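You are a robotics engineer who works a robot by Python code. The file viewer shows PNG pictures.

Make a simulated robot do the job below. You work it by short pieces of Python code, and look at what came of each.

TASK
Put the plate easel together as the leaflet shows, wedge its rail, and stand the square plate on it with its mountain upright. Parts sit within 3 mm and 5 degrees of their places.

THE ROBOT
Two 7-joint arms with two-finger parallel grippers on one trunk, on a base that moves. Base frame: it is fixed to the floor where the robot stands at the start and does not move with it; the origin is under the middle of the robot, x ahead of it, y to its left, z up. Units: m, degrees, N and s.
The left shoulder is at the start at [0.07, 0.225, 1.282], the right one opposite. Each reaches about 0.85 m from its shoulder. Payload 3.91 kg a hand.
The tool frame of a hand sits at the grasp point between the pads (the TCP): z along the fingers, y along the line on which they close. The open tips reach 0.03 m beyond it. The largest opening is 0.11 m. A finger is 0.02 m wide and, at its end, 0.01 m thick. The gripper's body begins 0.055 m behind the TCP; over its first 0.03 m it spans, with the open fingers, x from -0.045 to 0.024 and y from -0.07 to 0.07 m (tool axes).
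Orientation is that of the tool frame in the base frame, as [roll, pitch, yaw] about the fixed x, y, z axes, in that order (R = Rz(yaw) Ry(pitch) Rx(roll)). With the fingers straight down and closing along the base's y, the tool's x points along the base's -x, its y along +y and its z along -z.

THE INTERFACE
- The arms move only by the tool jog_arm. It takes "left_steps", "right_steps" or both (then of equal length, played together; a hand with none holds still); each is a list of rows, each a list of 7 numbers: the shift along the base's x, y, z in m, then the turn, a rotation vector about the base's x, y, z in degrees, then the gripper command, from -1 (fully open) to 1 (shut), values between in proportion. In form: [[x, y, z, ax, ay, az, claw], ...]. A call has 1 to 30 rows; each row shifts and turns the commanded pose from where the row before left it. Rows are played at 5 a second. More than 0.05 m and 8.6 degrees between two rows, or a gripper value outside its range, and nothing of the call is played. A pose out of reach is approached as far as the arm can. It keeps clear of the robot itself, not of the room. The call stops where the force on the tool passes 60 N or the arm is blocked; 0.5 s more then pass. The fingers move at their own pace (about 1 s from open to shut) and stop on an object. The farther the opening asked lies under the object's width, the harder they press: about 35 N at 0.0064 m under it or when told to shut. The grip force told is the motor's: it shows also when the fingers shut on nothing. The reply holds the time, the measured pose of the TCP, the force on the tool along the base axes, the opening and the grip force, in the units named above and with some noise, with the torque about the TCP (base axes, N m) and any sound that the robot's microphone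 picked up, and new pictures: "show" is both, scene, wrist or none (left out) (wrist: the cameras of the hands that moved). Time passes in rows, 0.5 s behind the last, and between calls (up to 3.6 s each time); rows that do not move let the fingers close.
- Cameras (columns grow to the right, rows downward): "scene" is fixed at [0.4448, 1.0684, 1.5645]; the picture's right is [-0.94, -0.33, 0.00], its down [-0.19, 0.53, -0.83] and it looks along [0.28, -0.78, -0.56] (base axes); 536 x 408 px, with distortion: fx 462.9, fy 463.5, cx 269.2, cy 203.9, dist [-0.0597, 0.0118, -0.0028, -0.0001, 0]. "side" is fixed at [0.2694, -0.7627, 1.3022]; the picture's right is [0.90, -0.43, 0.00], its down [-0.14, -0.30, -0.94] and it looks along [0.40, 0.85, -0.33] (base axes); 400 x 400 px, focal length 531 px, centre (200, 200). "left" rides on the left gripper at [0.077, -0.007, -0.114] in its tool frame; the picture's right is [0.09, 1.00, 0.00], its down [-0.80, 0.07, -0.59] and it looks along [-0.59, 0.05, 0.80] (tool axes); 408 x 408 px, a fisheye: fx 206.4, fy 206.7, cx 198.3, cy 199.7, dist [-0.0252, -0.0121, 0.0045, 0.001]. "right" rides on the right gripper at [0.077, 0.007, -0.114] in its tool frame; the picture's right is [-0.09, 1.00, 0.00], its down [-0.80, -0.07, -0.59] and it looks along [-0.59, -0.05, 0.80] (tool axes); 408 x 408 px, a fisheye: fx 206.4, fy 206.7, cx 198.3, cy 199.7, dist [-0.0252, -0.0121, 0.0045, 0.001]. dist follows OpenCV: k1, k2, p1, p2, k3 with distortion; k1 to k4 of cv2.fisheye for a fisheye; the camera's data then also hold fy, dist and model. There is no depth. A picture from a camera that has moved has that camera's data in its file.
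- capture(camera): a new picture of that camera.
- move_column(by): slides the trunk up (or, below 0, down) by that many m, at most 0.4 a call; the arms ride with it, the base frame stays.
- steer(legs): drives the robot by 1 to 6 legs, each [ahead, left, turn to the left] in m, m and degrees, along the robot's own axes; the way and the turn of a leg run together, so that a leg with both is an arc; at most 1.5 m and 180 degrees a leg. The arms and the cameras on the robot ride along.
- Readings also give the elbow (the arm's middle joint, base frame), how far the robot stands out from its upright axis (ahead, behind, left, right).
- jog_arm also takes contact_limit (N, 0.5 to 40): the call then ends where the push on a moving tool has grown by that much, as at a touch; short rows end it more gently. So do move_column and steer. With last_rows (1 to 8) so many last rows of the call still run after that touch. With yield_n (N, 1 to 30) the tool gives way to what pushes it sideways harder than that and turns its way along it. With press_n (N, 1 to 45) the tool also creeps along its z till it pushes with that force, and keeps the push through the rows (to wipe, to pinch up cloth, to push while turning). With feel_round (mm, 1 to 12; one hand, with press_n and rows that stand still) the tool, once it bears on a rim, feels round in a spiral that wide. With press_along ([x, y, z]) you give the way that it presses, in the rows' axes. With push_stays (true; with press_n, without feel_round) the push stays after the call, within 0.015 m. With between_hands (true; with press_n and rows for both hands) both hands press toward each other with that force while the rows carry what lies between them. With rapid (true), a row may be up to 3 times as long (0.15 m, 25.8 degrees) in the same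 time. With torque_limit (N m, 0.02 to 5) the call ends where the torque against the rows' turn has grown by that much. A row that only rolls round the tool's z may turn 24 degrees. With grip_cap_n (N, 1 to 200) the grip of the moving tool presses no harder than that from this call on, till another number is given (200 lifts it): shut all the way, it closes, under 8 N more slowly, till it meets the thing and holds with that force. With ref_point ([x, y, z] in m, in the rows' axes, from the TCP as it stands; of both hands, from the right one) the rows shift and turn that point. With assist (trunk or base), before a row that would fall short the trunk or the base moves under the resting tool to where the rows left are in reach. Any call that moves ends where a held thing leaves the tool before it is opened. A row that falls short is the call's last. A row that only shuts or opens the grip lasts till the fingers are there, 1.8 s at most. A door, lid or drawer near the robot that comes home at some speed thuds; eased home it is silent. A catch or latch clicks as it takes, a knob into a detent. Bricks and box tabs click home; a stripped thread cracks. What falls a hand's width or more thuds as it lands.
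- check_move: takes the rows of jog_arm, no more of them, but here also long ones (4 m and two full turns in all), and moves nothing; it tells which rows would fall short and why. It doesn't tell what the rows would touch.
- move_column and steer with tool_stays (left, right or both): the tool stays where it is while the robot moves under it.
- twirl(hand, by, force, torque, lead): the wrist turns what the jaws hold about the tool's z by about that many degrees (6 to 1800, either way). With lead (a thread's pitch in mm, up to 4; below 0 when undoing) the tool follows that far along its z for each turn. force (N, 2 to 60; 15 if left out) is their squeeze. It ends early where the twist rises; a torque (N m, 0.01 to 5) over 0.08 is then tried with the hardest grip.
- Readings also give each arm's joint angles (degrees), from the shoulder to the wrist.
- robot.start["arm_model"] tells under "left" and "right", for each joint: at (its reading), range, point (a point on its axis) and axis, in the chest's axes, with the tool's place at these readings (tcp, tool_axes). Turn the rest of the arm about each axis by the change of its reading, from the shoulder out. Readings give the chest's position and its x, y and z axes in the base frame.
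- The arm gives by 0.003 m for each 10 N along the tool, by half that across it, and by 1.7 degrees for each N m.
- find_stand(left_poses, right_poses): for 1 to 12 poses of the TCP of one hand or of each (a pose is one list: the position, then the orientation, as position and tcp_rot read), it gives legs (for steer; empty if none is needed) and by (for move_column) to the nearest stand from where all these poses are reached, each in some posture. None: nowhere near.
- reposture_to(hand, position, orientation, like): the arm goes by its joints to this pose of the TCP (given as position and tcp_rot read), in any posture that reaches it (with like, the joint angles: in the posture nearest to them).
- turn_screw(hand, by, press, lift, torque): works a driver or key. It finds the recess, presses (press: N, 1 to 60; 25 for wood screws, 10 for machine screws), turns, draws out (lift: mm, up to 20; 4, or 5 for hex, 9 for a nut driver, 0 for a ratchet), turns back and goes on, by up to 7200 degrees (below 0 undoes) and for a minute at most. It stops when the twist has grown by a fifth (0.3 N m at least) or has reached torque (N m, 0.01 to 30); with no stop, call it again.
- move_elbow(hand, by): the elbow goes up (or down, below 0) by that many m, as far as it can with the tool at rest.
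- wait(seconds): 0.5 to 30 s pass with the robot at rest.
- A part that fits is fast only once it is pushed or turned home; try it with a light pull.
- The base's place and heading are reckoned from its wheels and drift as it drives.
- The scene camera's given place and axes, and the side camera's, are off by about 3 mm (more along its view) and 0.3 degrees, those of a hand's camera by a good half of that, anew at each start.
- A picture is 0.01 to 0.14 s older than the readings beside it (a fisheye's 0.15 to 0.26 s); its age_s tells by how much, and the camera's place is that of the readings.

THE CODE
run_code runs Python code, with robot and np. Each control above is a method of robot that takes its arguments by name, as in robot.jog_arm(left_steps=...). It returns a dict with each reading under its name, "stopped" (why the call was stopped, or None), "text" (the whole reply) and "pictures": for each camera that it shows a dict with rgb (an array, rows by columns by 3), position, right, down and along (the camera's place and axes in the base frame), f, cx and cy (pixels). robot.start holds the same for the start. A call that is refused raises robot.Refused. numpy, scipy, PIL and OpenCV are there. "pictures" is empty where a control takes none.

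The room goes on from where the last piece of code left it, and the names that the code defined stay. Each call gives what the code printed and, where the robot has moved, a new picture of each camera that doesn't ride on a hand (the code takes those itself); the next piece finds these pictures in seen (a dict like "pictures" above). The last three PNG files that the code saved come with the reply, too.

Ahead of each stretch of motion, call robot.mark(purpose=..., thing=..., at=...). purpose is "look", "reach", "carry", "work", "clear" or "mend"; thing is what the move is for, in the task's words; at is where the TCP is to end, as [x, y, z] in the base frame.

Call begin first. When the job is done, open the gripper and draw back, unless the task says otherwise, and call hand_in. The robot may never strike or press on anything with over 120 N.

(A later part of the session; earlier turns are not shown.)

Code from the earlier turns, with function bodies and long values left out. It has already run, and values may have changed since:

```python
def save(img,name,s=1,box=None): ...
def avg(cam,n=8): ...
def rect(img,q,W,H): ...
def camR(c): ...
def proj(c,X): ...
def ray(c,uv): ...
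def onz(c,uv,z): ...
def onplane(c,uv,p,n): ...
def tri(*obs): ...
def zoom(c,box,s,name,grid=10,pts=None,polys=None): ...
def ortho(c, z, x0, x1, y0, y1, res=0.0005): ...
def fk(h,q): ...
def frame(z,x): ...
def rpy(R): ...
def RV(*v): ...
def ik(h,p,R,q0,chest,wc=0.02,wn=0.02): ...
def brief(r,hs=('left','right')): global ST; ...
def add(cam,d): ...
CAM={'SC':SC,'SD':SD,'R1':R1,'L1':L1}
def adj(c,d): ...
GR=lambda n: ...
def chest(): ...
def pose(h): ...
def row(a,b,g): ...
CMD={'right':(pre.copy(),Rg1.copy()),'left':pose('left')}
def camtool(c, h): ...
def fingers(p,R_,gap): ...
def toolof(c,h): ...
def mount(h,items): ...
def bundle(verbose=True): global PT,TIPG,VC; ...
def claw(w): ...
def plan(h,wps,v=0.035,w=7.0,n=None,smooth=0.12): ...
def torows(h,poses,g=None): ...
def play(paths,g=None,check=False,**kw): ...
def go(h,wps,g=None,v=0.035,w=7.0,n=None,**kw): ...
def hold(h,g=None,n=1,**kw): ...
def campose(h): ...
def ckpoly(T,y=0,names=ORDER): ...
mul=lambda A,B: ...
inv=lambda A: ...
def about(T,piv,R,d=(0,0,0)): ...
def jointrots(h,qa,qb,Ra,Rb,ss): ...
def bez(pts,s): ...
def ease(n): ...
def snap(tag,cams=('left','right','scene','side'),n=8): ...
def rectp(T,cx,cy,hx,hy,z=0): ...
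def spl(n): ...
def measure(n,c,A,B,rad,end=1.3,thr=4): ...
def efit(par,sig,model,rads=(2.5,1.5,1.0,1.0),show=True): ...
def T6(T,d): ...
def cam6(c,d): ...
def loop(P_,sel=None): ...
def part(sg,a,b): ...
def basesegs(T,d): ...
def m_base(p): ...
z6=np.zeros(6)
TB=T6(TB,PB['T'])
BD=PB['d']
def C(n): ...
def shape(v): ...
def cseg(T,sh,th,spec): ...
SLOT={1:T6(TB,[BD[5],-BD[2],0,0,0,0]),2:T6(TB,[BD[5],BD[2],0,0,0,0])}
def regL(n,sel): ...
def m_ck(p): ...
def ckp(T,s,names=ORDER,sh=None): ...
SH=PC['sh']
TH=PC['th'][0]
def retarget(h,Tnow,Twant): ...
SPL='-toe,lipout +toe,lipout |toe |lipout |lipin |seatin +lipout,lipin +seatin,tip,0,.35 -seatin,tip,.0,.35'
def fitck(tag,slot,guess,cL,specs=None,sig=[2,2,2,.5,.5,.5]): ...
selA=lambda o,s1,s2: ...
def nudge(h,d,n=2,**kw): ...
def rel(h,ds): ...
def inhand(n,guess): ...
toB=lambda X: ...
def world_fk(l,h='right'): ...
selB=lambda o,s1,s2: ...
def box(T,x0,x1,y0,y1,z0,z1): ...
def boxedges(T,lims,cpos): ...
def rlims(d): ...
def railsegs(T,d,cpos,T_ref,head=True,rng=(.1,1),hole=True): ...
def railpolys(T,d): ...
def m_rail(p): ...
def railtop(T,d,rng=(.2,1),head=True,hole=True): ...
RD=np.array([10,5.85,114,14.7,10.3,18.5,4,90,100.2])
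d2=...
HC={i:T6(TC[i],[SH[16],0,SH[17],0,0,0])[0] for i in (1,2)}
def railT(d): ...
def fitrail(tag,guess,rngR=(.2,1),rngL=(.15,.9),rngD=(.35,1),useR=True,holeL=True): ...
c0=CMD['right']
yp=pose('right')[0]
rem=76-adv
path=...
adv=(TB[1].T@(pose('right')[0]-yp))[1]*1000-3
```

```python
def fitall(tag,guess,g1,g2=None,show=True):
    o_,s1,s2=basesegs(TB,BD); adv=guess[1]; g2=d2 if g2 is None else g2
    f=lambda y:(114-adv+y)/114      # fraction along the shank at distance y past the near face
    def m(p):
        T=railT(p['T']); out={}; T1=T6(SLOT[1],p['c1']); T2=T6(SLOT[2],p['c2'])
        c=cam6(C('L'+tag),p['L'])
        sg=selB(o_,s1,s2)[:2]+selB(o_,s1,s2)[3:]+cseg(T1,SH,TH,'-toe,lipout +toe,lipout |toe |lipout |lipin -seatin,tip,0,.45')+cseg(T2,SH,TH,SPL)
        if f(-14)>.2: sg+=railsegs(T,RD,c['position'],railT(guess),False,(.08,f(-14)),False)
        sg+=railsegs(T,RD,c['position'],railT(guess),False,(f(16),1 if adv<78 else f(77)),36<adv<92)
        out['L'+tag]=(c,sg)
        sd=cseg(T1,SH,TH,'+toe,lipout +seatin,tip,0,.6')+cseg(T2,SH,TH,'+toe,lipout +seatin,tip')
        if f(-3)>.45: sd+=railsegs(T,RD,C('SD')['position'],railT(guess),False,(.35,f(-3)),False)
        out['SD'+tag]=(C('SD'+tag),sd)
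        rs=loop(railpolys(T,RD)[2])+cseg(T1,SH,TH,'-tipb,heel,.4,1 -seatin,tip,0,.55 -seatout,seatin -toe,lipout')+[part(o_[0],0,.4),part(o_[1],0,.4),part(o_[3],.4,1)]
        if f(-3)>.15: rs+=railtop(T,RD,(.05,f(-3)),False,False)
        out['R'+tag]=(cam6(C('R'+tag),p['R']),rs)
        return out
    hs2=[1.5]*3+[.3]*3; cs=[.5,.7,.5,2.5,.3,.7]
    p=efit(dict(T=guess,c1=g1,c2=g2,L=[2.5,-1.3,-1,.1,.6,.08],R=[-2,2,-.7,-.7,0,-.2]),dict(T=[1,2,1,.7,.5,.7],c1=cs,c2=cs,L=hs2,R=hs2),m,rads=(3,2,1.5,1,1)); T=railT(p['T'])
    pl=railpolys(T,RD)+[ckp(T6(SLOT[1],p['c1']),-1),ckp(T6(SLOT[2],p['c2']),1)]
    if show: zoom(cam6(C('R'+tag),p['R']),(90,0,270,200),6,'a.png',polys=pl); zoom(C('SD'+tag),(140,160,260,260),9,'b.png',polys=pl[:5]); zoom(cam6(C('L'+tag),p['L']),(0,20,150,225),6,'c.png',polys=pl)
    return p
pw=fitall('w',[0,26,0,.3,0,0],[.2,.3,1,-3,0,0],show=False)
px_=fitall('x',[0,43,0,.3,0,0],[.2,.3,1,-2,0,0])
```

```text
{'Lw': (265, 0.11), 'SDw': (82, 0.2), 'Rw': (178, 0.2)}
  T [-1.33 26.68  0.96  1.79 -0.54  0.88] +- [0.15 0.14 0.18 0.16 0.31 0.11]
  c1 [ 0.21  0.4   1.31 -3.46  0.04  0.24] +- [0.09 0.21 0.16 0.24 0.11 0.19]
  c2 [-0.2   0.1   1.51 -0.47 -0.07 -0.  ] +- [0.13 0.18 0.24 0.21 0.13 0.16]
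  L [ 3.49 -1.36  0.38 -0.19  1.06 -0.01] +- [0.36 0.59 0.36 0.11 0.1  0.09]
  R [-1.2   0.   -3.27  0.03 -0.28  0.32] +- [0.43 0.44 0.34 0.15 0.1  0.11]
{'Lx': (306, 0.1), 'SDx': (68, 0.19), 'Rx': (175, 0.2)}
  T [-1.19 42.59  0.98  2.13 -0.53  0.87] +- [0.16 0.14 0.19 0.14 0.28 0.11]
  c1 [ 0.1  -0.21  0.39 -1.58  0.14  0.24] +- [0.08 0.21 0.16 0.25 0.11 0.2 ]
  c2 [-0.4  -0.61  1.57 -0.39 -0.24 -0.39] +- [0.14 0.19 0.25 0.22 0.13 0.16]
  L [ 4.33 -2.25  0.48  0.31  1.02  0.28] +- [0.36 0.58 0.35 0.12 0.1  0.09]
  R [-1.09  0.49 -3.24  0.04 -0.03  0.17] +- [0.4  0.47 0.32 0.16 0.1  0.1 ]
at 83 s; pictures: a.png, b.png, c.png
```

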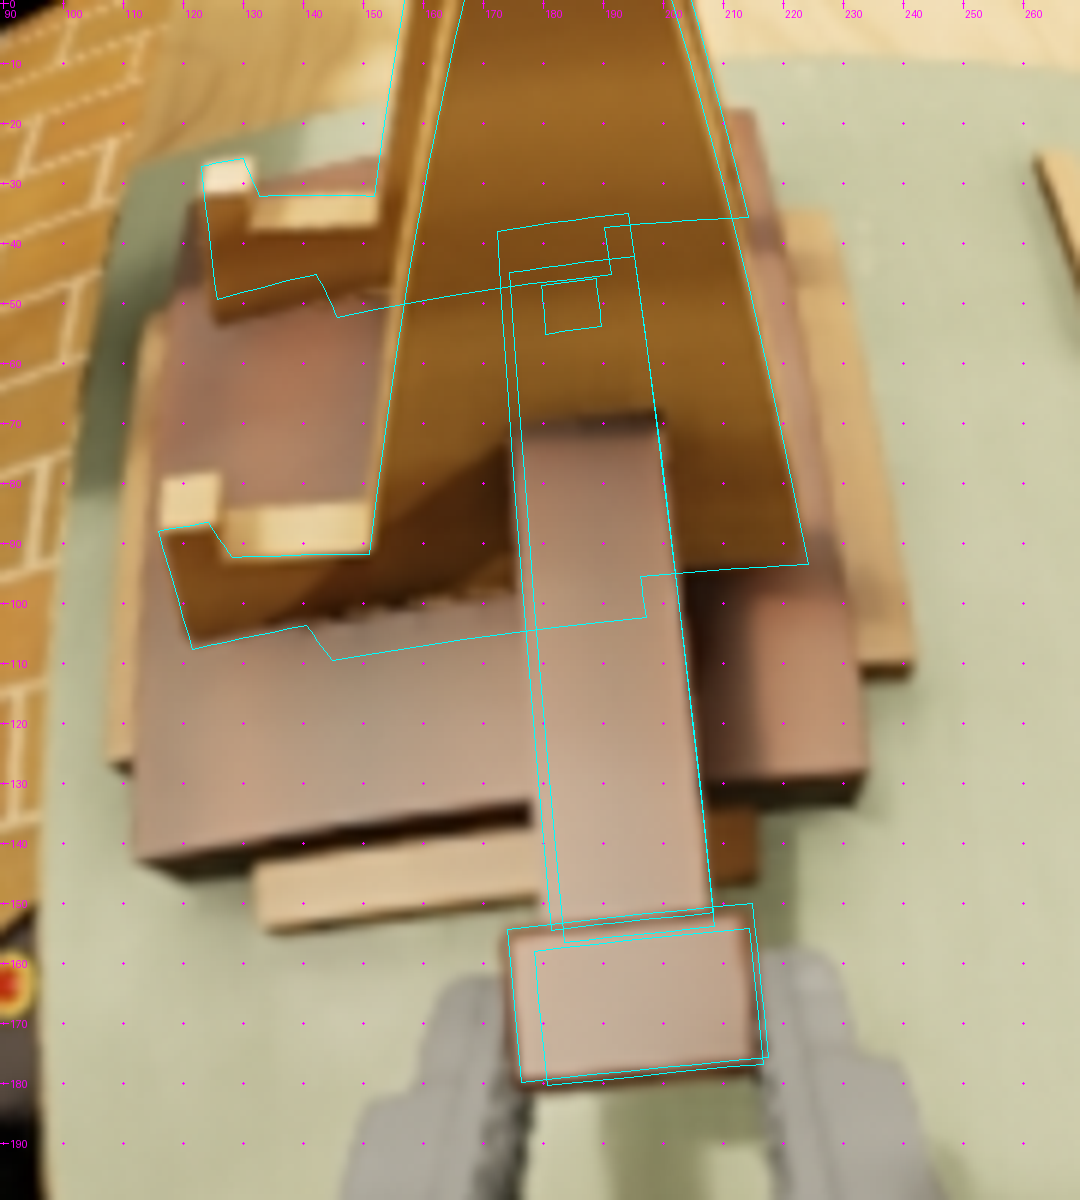

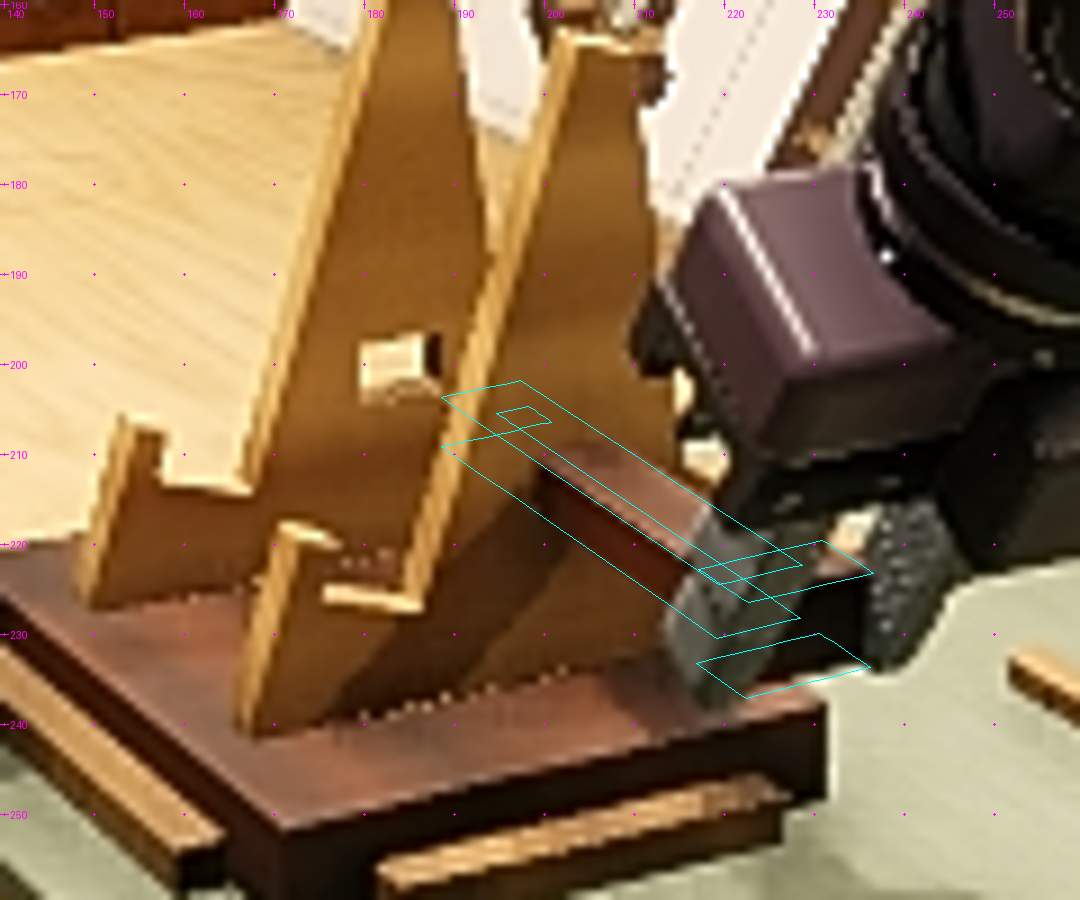

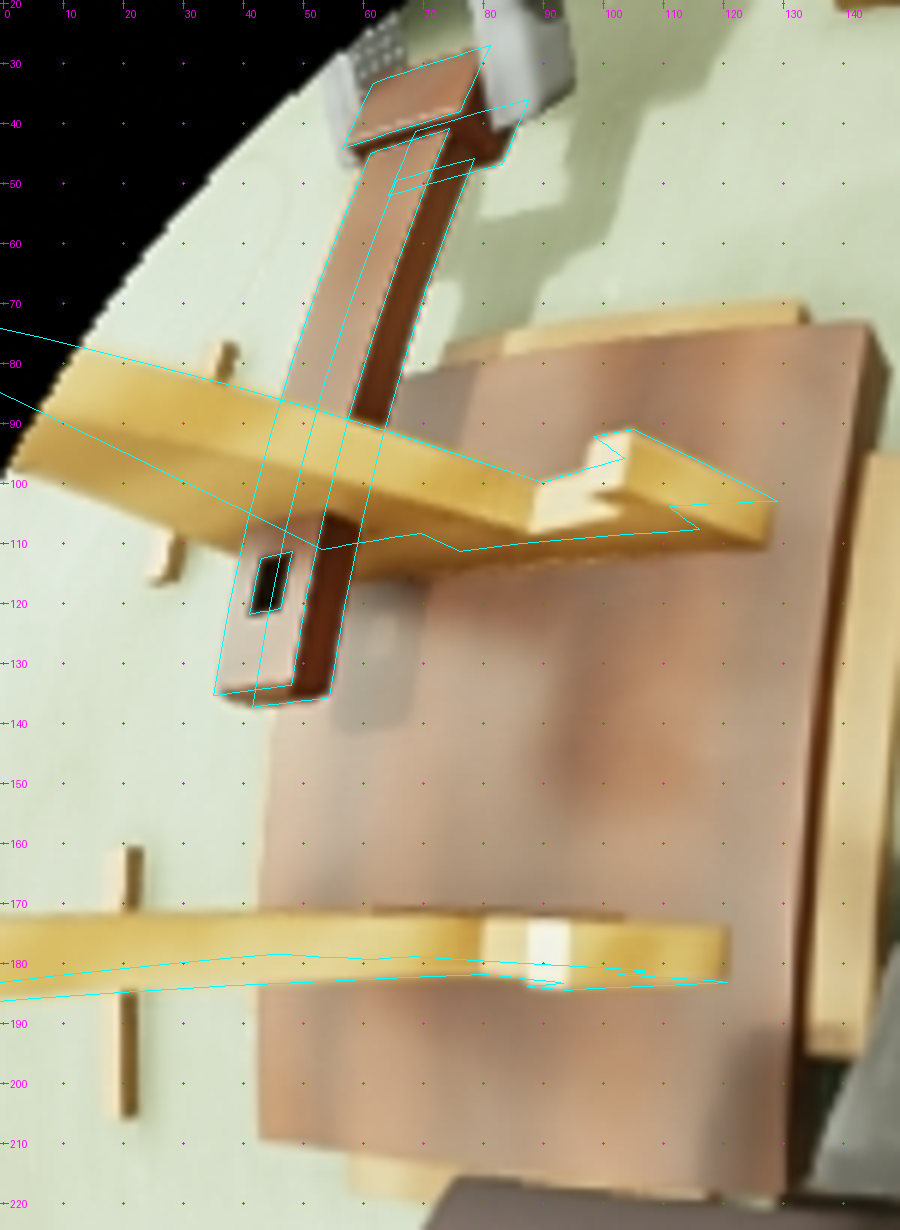

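```python
CMD['right']=(c0[0]+TB[1]@np.array([1.9,adv+3,.1])/1000,c0[1]); c1=CMD['right']
lv=about(c1,HC[1],RV(TB[1][:,0]*-1.35),(0,0,.0003)); lh=about(c1,HC[1],RV(TB[1][:,0]*-.7),(0,0,.0002))
yh=np.array([TB[1][0,1],TB[1][1,1],0])
rem=76.5-adv
path=[lh,lv]+[(lv[0]+yh*y/1000,lv[1]) for y in [1.5]+list(np.linspace(4.5,rem-2,7))+[rem,rem]]
r=play({'right':path},contact_limit=7); snap('y')
adv=(TB[1].T@(pose('right')[0]-yp))[1]*1000-3; print(adv)
py_=fitall('y',[0,adv,0,0,0,0],[.2,.3,1,-2,0,0])
```

```text
t 85.9 stopped: None chest [ 0.2283 -0.0486  1.2813]
  right [0.6879 0.0259 0.9623] [-179.2  -33.    93.1] F [ 0.1 -0.4 -0.2] T [-0.06 -0.01  0.02] gap 0.0287 34.6 q [  91.6   20.2 -110.1   93.3  -39.2   12.  -107.5]
  + right joints allow a turn about the tool's z of [300.0, -90.0]
  off [-1.1155 -3.2357  1.321 ] [-0.3547  0.1274  0.1962]
72.93037146741084
{'Ly': (282, 0.19), 'SDy': (55, 0.19), 'Ry': (170, 0.29)}
  T [ 0.62 74.35 -1.29 -0.57 -0.84 -0.25] +- [0.23 0.15 0.27 0.16 0.3  0.14]
  c1 [ 0.36  0.35  1.56 -2.81 -0.05  0.16] +- [0.08 0.2  0.17 0.24 0.11 0.18]
  c2 [-0.43 -0.36  1.87 -0.26 -0.09 -0.18] +- [0.14 0.19 0.25 0.22 0.13 0.16]
  L [ 3.77 -2.68 -0.28  0.34  0.88  0.03] +- [0.36 0.59 0.34 0.12 0.1  0.09]
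  R [-2.42 -1.18 -2.67  0.22 -0.28  0.56] +- [0.38 0.52 0.27 0.16 0.1  0.11]
at 86 s; pictures: scene, side, a.png, b.png, c.png
```

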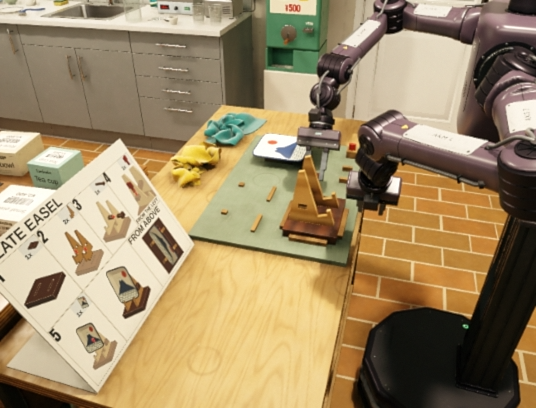

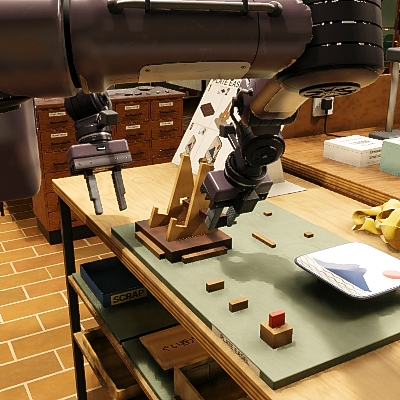

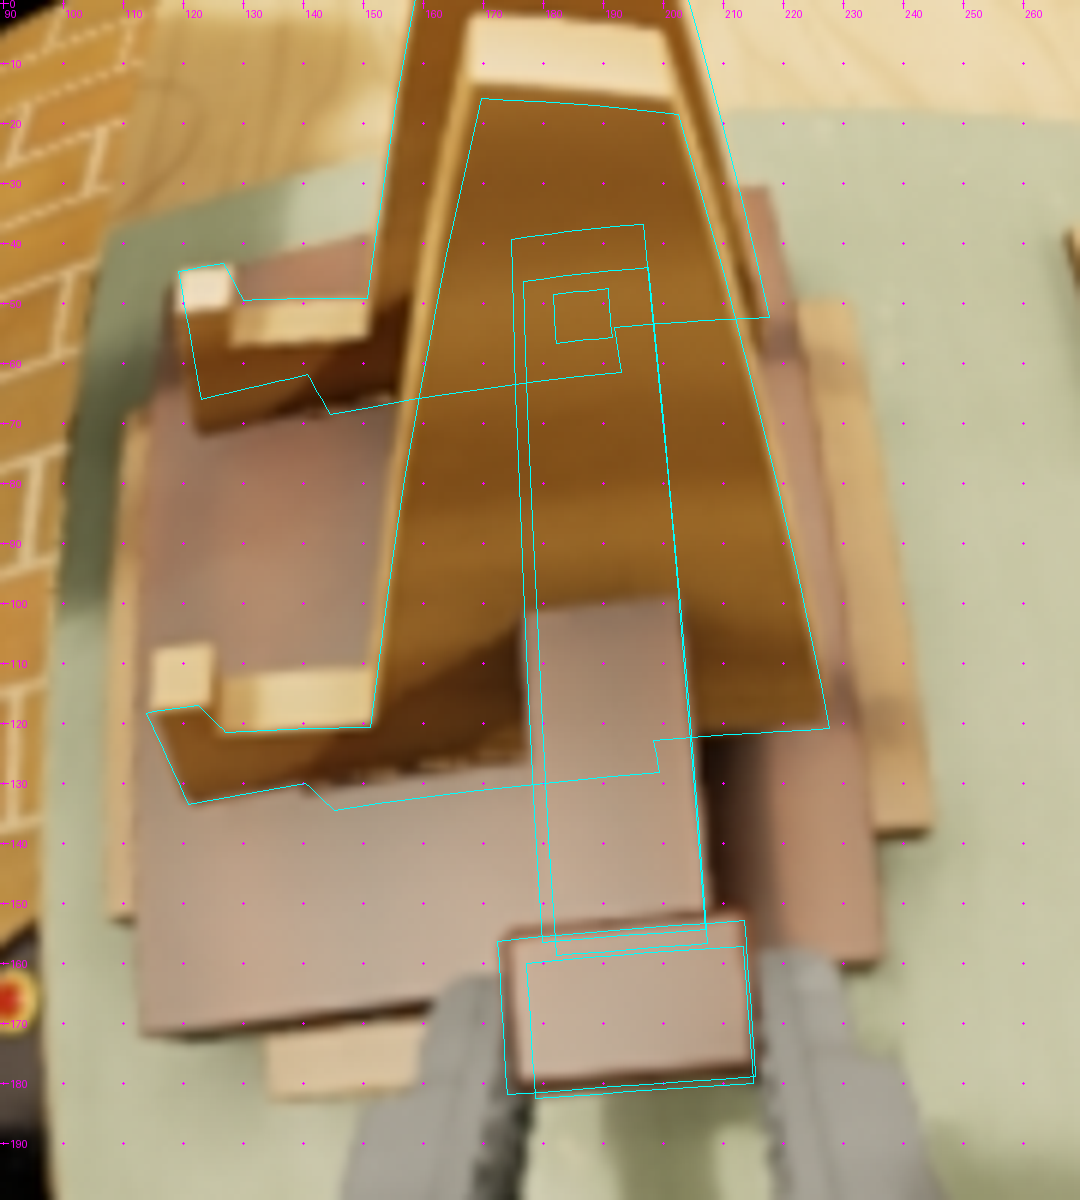

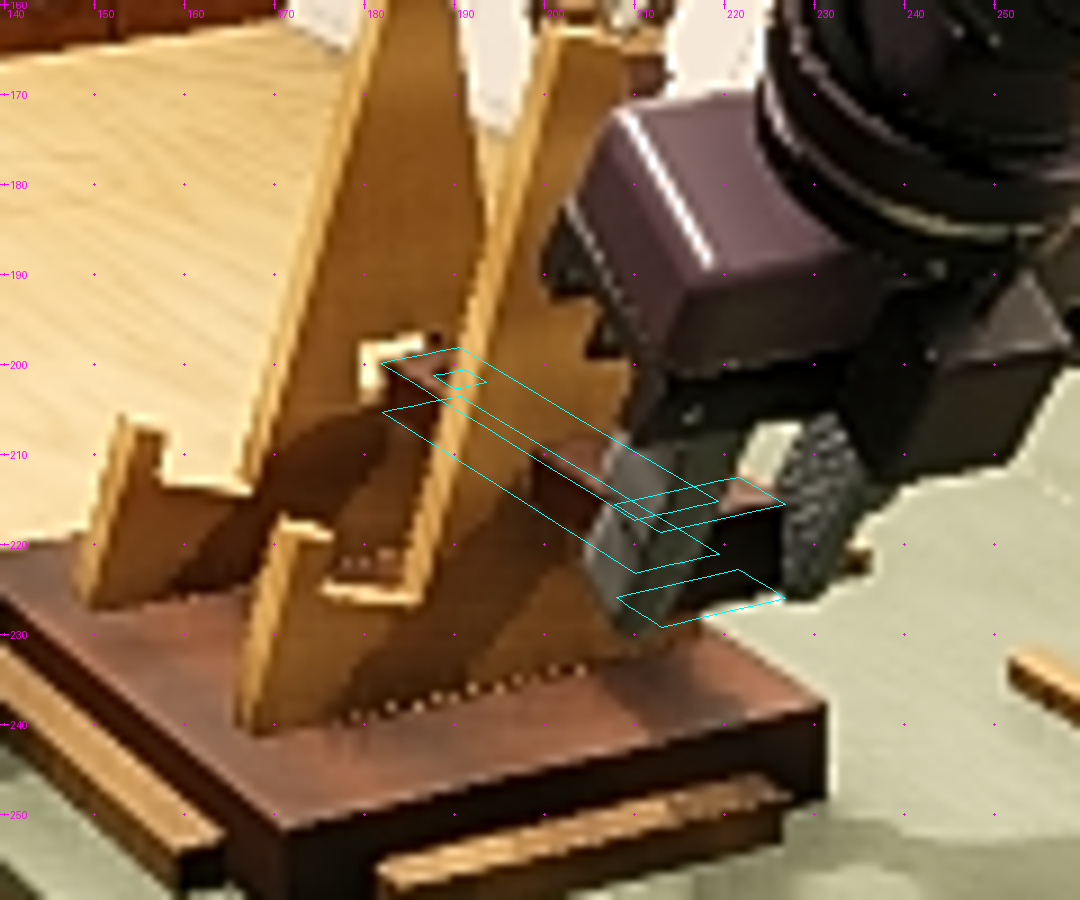

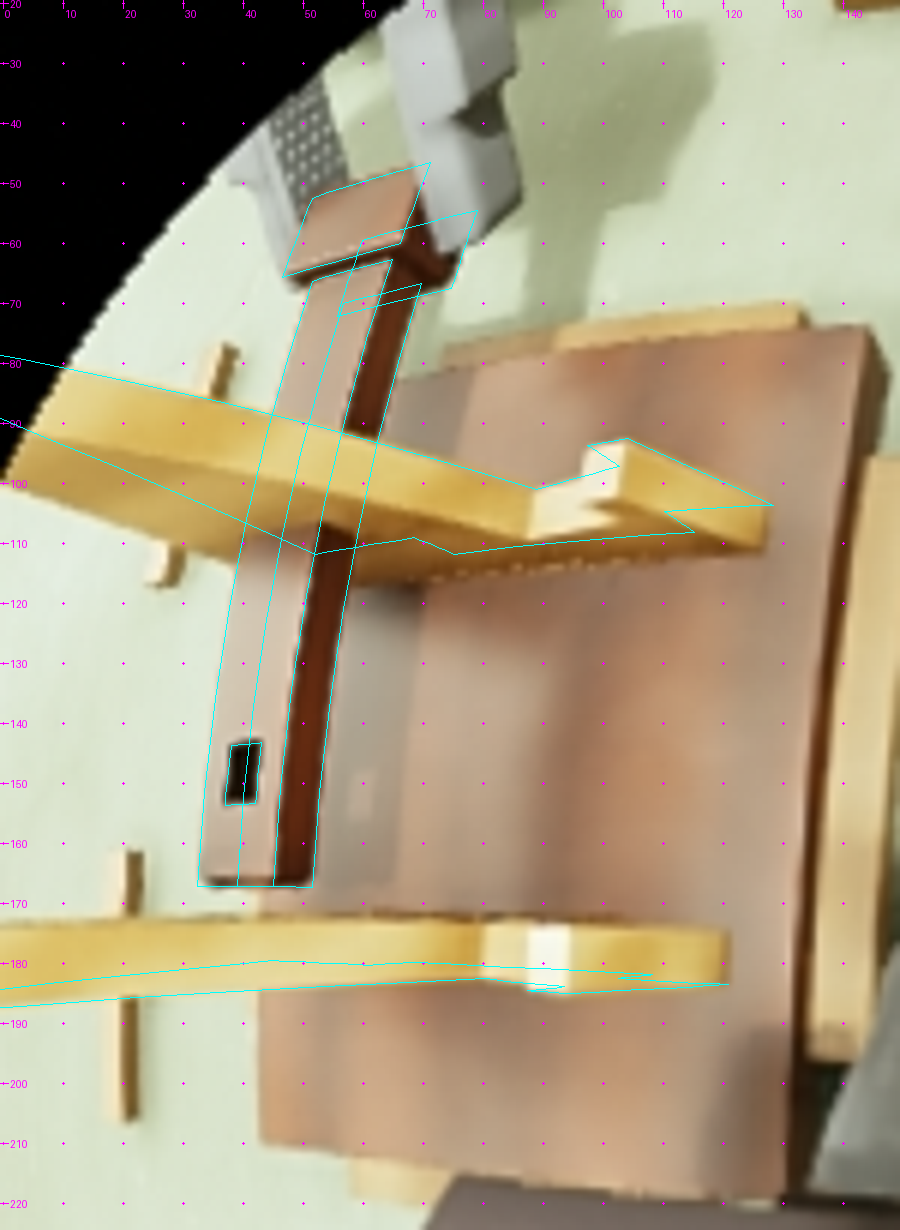

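```python
c1=CMD['right']; lv=about(c1,HC[1],RV(TB[1][:,0]*.25),(0,0,0))
path=[(lv[0]+yh*y/1000,lv[1]) for y in (1.5,3.5,5,6.5,8,10,13,16,20,24,28,32,35,37.5,39,40,40)]
r=play({'right':path},contact_limit=6); snap('z')
adv=(TB[1].T@(pose('right')[0]-yp))[1]*1000-3; print(adv)
zoom(C('SCz'),(270,135,360,250),9,'a.png'); zoom(C('SDz'),(140,150,260,260),9,'b.png'); zoom(C('Lz'),(0,20,150,225),6,'c.png')
```

```text
t 89.5 stopped: None chest [ 0.2283 -0.0484  1.2813]
  right [0.6856 0.0671 0.962 ] [-179.5  -33.5   93.3] F [ 0.3 -0.8  0.1] T [-0.04 -0.02 -0.03] gap 0.0287 35.1 q [  90.3   14.  -108.8   89.4  -39.1   10.7 -105.4]
  + right joints allow a turn about the tool's z of [310.0, -90.0]
  off [-0.5653 -1.8678  1.3239] [-0.0913 -0.1145  0.232 ]
114.18804755416296
at 90 s; pictures: scene, side, a.png, b.png, c.png
```

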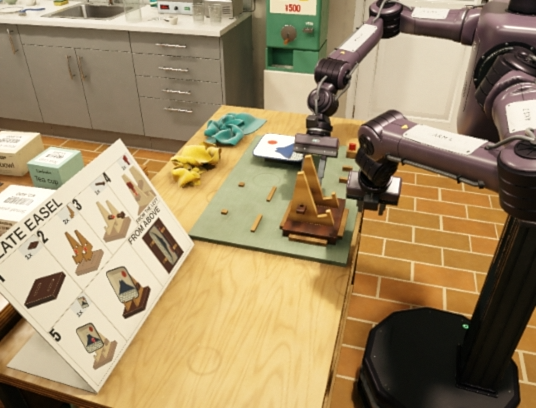

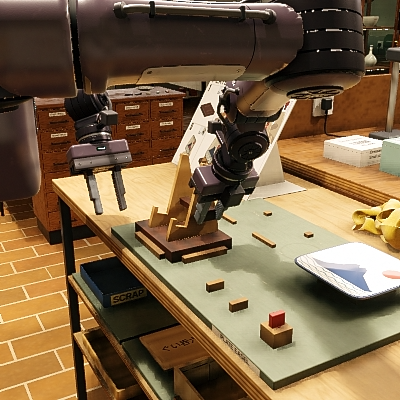

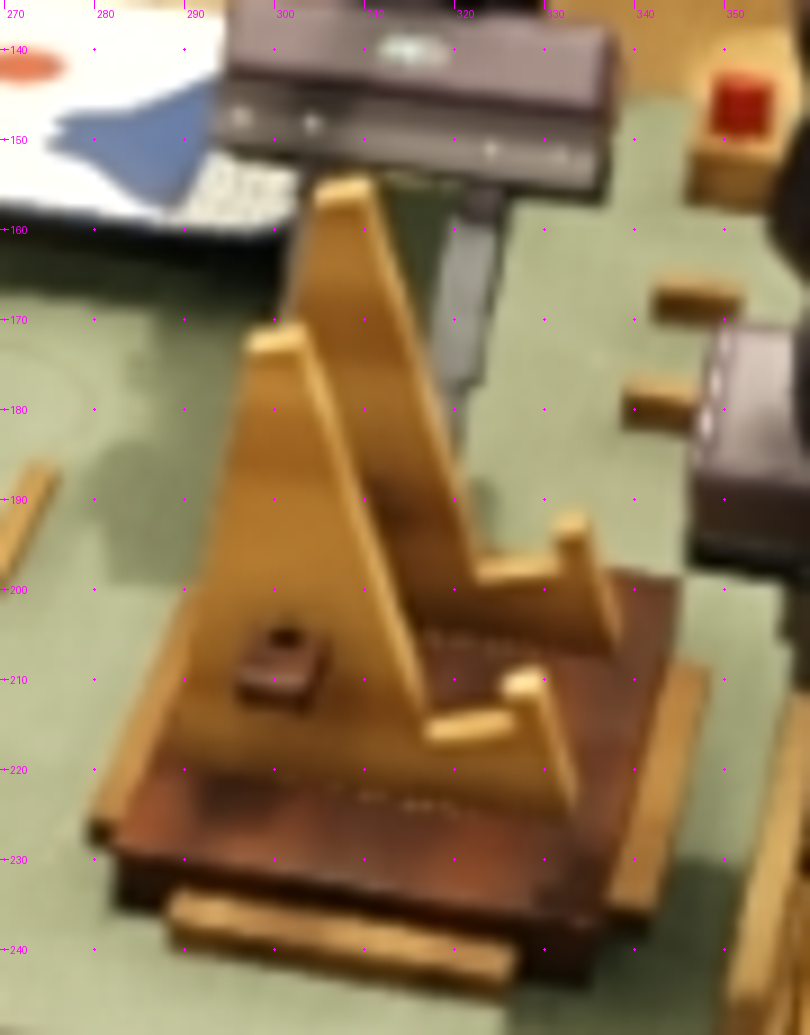

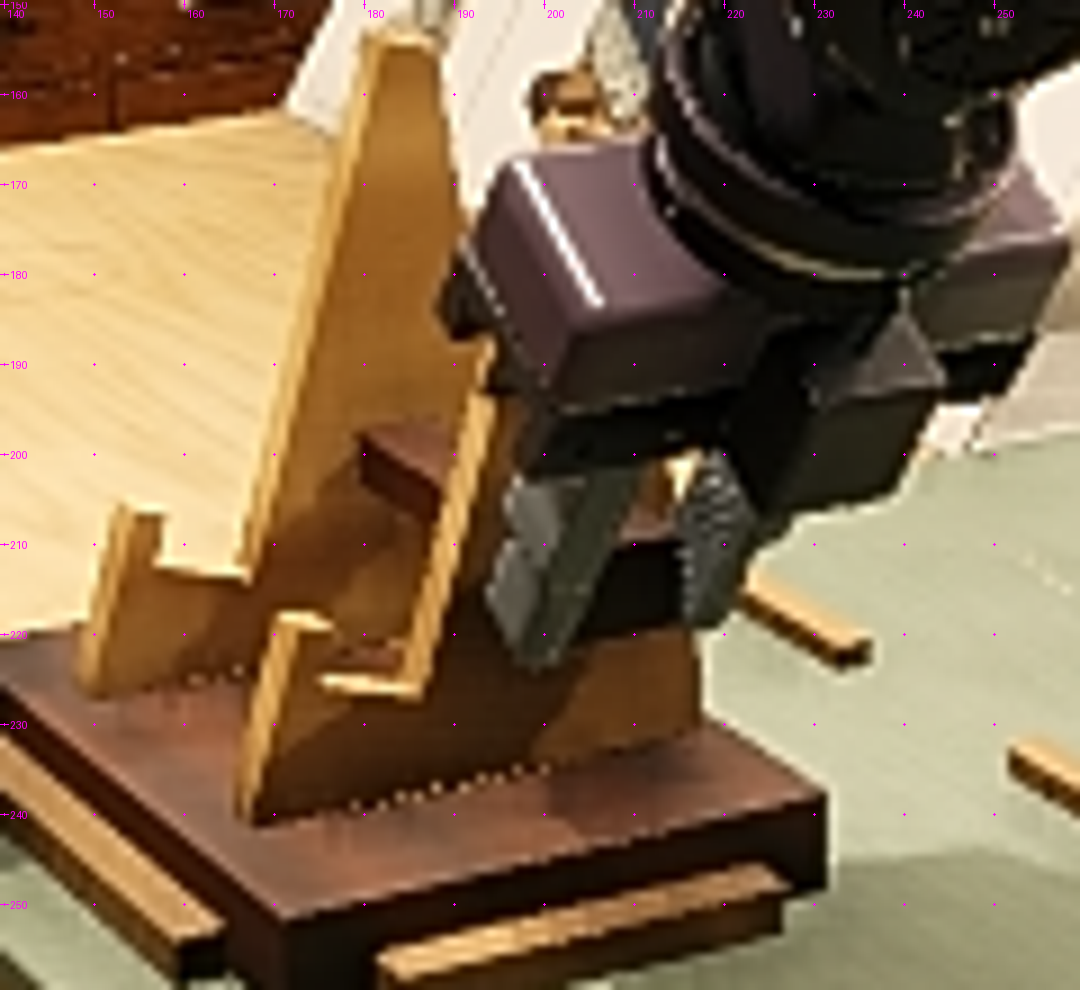

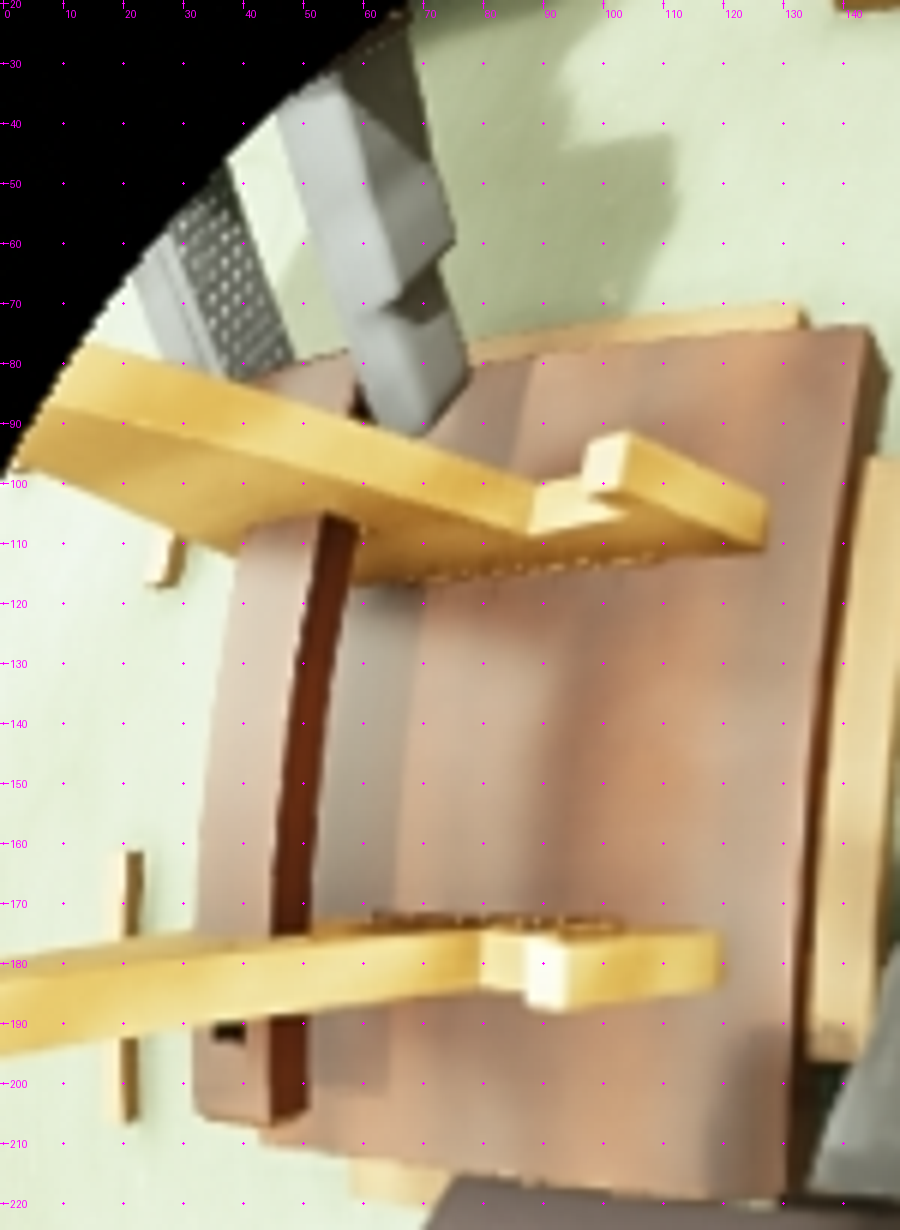

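```python
def fitend(tag,guess,g1,g2,show=True,sd=True):
    o_,s1,s2=basesegs(TB,BD)
    def m(p):
        T=railT(p['T']); out={}; T1=T6(SLOT[1],p['c1']); T2=T6(SLOT[2],p['c2']); c=cam6(C('L'+tag),p['L']); B_=selB(o_,s1,s2); hl=loop(railpolys(T,RD)[4])
        out['L'+tag]=(c,B_[:2]+B_[4:]+cseg(T1,SH,TH,'-toe,lipout +toe,lipout |toe |lipout |lipin -seatin,tip,0,.45 +seatin,tip,0,.45')+cseg(T2,SH,TH,SPL)+railsegs(T,RD,c['position'],railT(guess),False,(.15,.68),False)+railsegs(T,RD,c['position'],railT(guess),False,(.87,1),False)+[hl[2]])
        out['SD'+tag]=(C('SD'+tag),cseg(T1,SH,TH,'+toe,lipout +seatin,tip,0,.45')+cseg(T2,SH,TH,'+toe,lipout +seatin,tip'))
        out['SC'+tag]=(C('SC'+tag),cseg(T1,SH,TH,'-tip,tipb -toe,lipout')+cseg(T2,SH,TH,'-tip,tipb -toe,lipout +tipb,heel,0,.6')+railsegs(T,RD,C('SC')['position'],railT(guess),False,(.87,1),False))
        return out
    hs2=[1.5]*3+[.3]*3; cs=[.5,.7,.5,2.5,.3,.7]
    p=efit(dict(T=guess,c1=g1,c2=g2,L=[2.5,-1.3,-1,.1,.6,.08]),dict(T=[.4,2,.4,.3,.3,.3],c1=cs,c2=cs,L=hs2),m,rads=(3,2,1.5,1,1)); T=railT(p['T'])
    y1=toB(T6(T6(SLOT[1],p['c1']),[SH[16],-5,SH[17],0,0,0])[0])[1]; y2=toB(T6(T6(SLOT[2],p['c2']),[SH[16],5,SH[17]+6,0,0,0])[0])[1]; yr=toB(T[0])[1]
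    print('near face',y1,'head',yr,'far face',y2,'slot',yr+90,yr+100.2)
    pl=railpolys(T,RD)+[ckp(T6(SLOT[1],p['c1']),-1),ckp(T6(SLOT[2],p['c2']),1)]
    if show: zoom(cam6(C('L'+tag),p['L']),(0,60,150,225),7,'c.png',polys=pl)
    return p
pz=fitend('z',[0,114,0,0,0,0],[.2,.3,1,-2,0,0],[0,.3,1,-3.3,0,0]); save(CAM['Rz']['rgb'],'r.png',2.5)
```

```text
{'Lz': (271, 0.11), 'SDz': (55, 0.11), 'SCz': (52, 0.2)}
  T [ -0.19 114.92  -0.01  -0.21  -0.34   0.07] +- [0.18 0.15 0.2  0.22 0.24 0.2 ]
  c1 [ 0.41  0.44  2.43 -1.67  0.12 -0.13] +- [0.13 0.19 0.2  0.22 0.17 0.18]
  c2 [ 0.64  0.74  1.67 -3.91 -0.05 -0.14] +- [0.12 0.19 0.19 0.19 0.1  0.16]
  L [ 1.97  0.69 -0.73 -0.28  0.5  -0.25] +- [0.49 0.54 0.34 0.11 0.14 0.08]
near face -43.07289074577816 head -44.15823148635668 far face 48.84937290535389 slot 45.84176851364332 56.041768513643326
at 90 s; pictures: c.png, r.png
```

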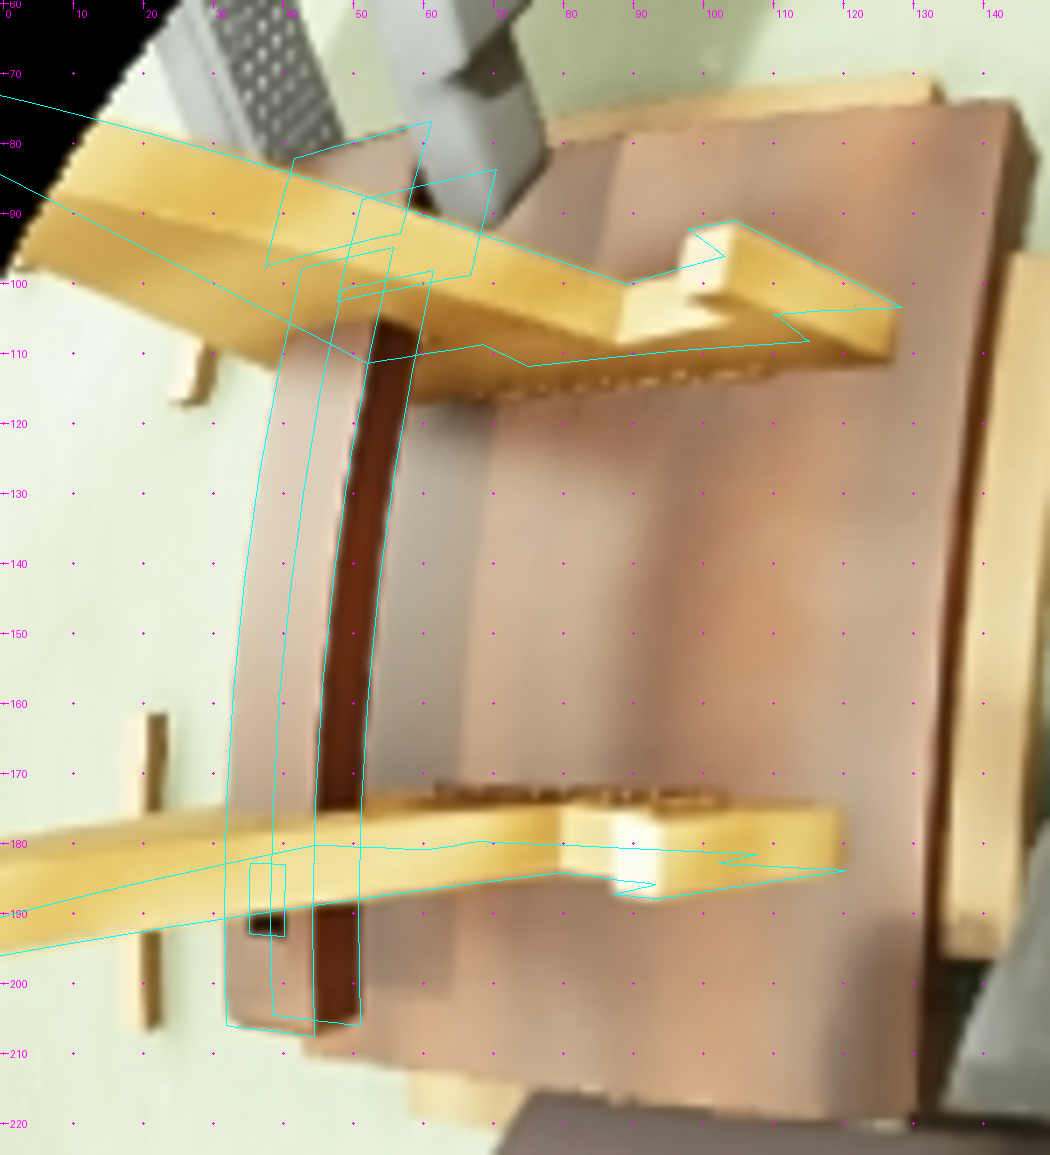

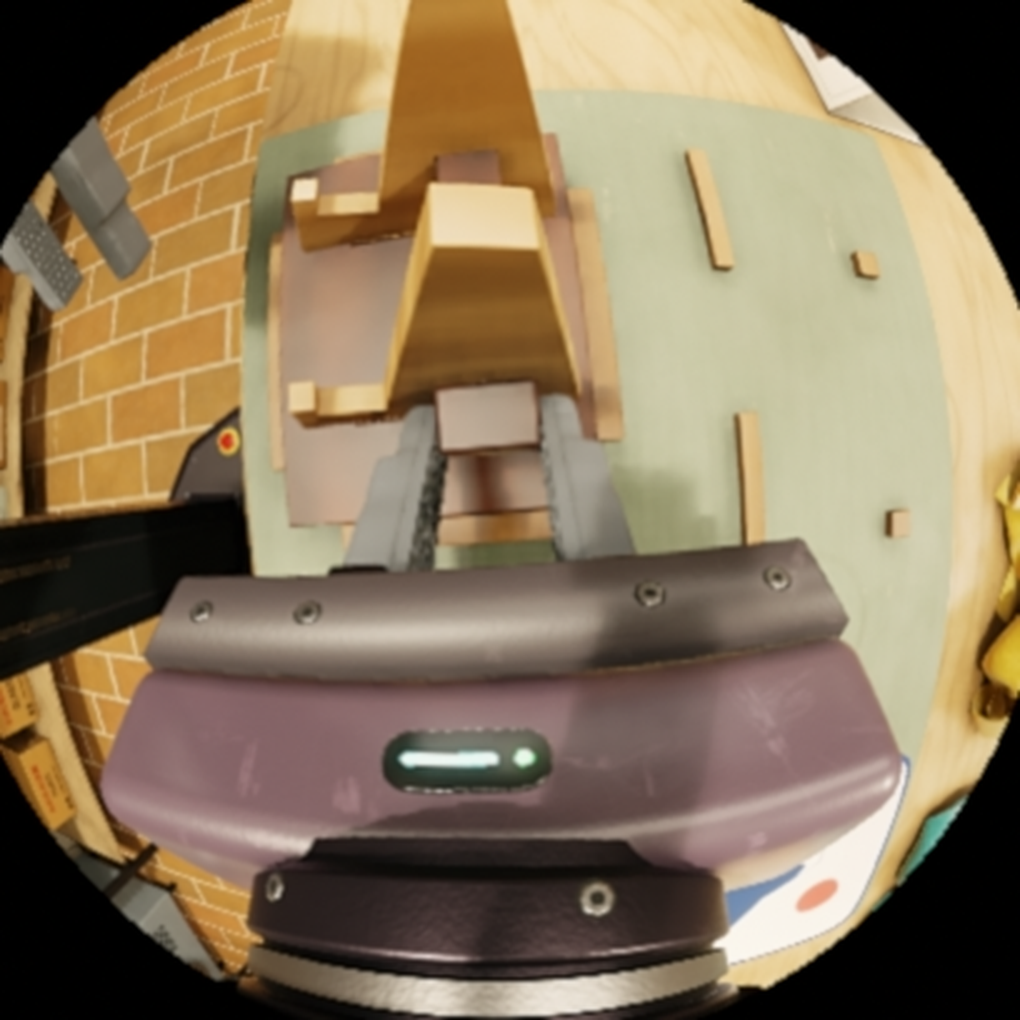

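```python
c1=CMD['right']
path=[(c1[0]+yh*y/1000+[0,0,z/1000],c1[1]) for y,z in ((.5,-.6),(1.3,-.9),(2.2,-.9),(3,-.9),(3.8,-.9),(4.5,-.9),(5,-.9))]
r=play({'right':path},contact_limit=4); snap('A')
pA_=fitend('A',[0,117.5,-.5,0,0,0],[.2,.3,1,-3,0,0],[0,.3,1,-3.5,0,0])
TW0=(np.array([.635,-.2344,.9195]),TB[1]); wd0=[12,4,20]
def wlims(d): return (-d[0],d[0],-d[1],d[1],-d[2],0)
def wsegs(T,d,cpos,Tref):
    V=box(T,*wlims(d)); return [(V[a],V[b]) for a,b in boxedges(Tref,wlims(wd0),cpos)]
def m_w(p):
    T=T6(TW0,p['T']); out={}
    for n in ('SD3','R2','R4'):
        c=C(n) if n[0]=='S' else cam6(C(n),p[n]); V=box(T6(TW0,p['B']),*wlims(p['b']))
        out[n]=(c,wsegs(T,p['d'],C(n)['position'],TW0)+[(V[0,0,1],V[1,0,1]),(V[0,0,0],V[1,0,0]),(V[0,0,0],V[0,0,1]),(V[1,0,0],V[1,0,1]),part((V[0,0,1],V[0,1,1]),0,.5),part((V[1,0,1],V[1,1,1]),0,.5),part((V[1,1,1],V[0,1,1]),*((.6,1) if n[0]=='S' else (0,.35)))])
    return out
hs2=[1.2]*3+[.25]*3
PW=efit(dict(T=z6,d=wd0,B=[0,-.5,-20,0,0,0],b=[16,16,23],R2=z6,R4=z6),dict(T=[2,2,2,1.5,1,3],d=1.5,B=[2,2,2,.3,.3,.5],b=1.5,R2=hs2,R4=hs2),m_w,rads=(3,2,1.5,1,1))
TW=T6(TW0,PW['T']); WD=PW['d']; print(TW)
def wpolys(T,d): return [rectp(T,0,0,d[0]/1e3,d[1]/1e3,z) for z in (0,-d[2]/1e3)]
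zoom(cam6(C('R4'),PW['R4']),(240,105,320,180),13,'a.png',polys=wpolys(TW,WD)+wpolys(T6(TW0,PW['B']),PW['b']))
zoom(CAM['Ra'],(330,50,400,125),14,'b.png',grid=0)
```

```text
t 90.9 stopped: stopped in row 5 (right hand): the force on the tool changed by as much as was asked; the commanded pose now lies on the row's line, as far along as the tool got chest [ 0.228  -0.0491  1.2813]
  right [0.6843 0.069  0.9611] [-179.6  -33.6   93.4] F [-0.7 -3.2  1.8] T [0.01 0.04 0.  ] gap 0.0287 35.1 q [  90.2   13.8 -108.8   89.1  -39.    10.7 -105.4]
  + right joints allow a turn about the tool's z of [310.0, -90.0]
  + stopped in row 5 (right hand) the force on the tool changed by as much as was asked; the commanded pose now lies on the row's line, as far along as the tool got
{'LA': (271, 0.11), 'SDA': (55, 0.19), 'SCA': (52, 0.25)}
  T [ -0.16 116.95  -0.82  -0.31  -0.09   0.11] +- [0.19 0.15 0.23 0.22 0.24 0.2 ]
  c1 [ 0.62  0.47  2.09 -4.39  0.11 -0.21] +- [0.13 0.19 0.2  0.21 0.17 0.18]
  c2 [ 0.6   0.48  0.97 -0.76 -0.03  0.14] +- [0.12 0.19 0.18 0.19 0.11 0.16]
  L [ 2.35  0.81 -0.16 -0.3   0.67 -0.19] +- [0.5  0.54 0.34 0.11 0.14 0.08]
near face -40.966364115716175 head -42.12870783155935 far face 45.95857905314338 slot 47.87129216844065 58.07129216844065
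{'SD3': (106, 0.1), 'R2': (118, 0.2), 'R4': (174, 0.1)}
  T [ 0.5  -0.97 -0.14 -0.08 -0.51 -0.4 ] +- [0.46 0.57 0.45 0.3  0.27 0.27]
  d [10.61  4.   19.89] +- [0.05 0.03 0.18]
  B [  0.58  -1.07 -20.4   -0.1   -0.27  -0.47] +- [0.47 0.58 0.48 0.18 0.2  0.19]
  b [15.71 15.64 23.61] +- [0.05 0.07 0.16]
  R2 [-0.11 -0.62 -0.89  0.01  0.11 -0.11] +- [0.71 0.6  0.81 0.16 0.19 0.18]
  R4 [-0.86 -1.1   1.11  0.17 -0.13 -0.05] +- [0.57 0.42 0.66 0.16 0.2  0.17]
(array([ 0.6356, -0.2353,  0.9194]), array([[ 0.9979, -0.0645, -0.0062],
       [ 0.0644,  0.9979, -0.0028],
       [ 0.0064,  0.0024,  1.    ]]))
at 91 s; pictures: scene, side, c.png, a.png, b.png
```

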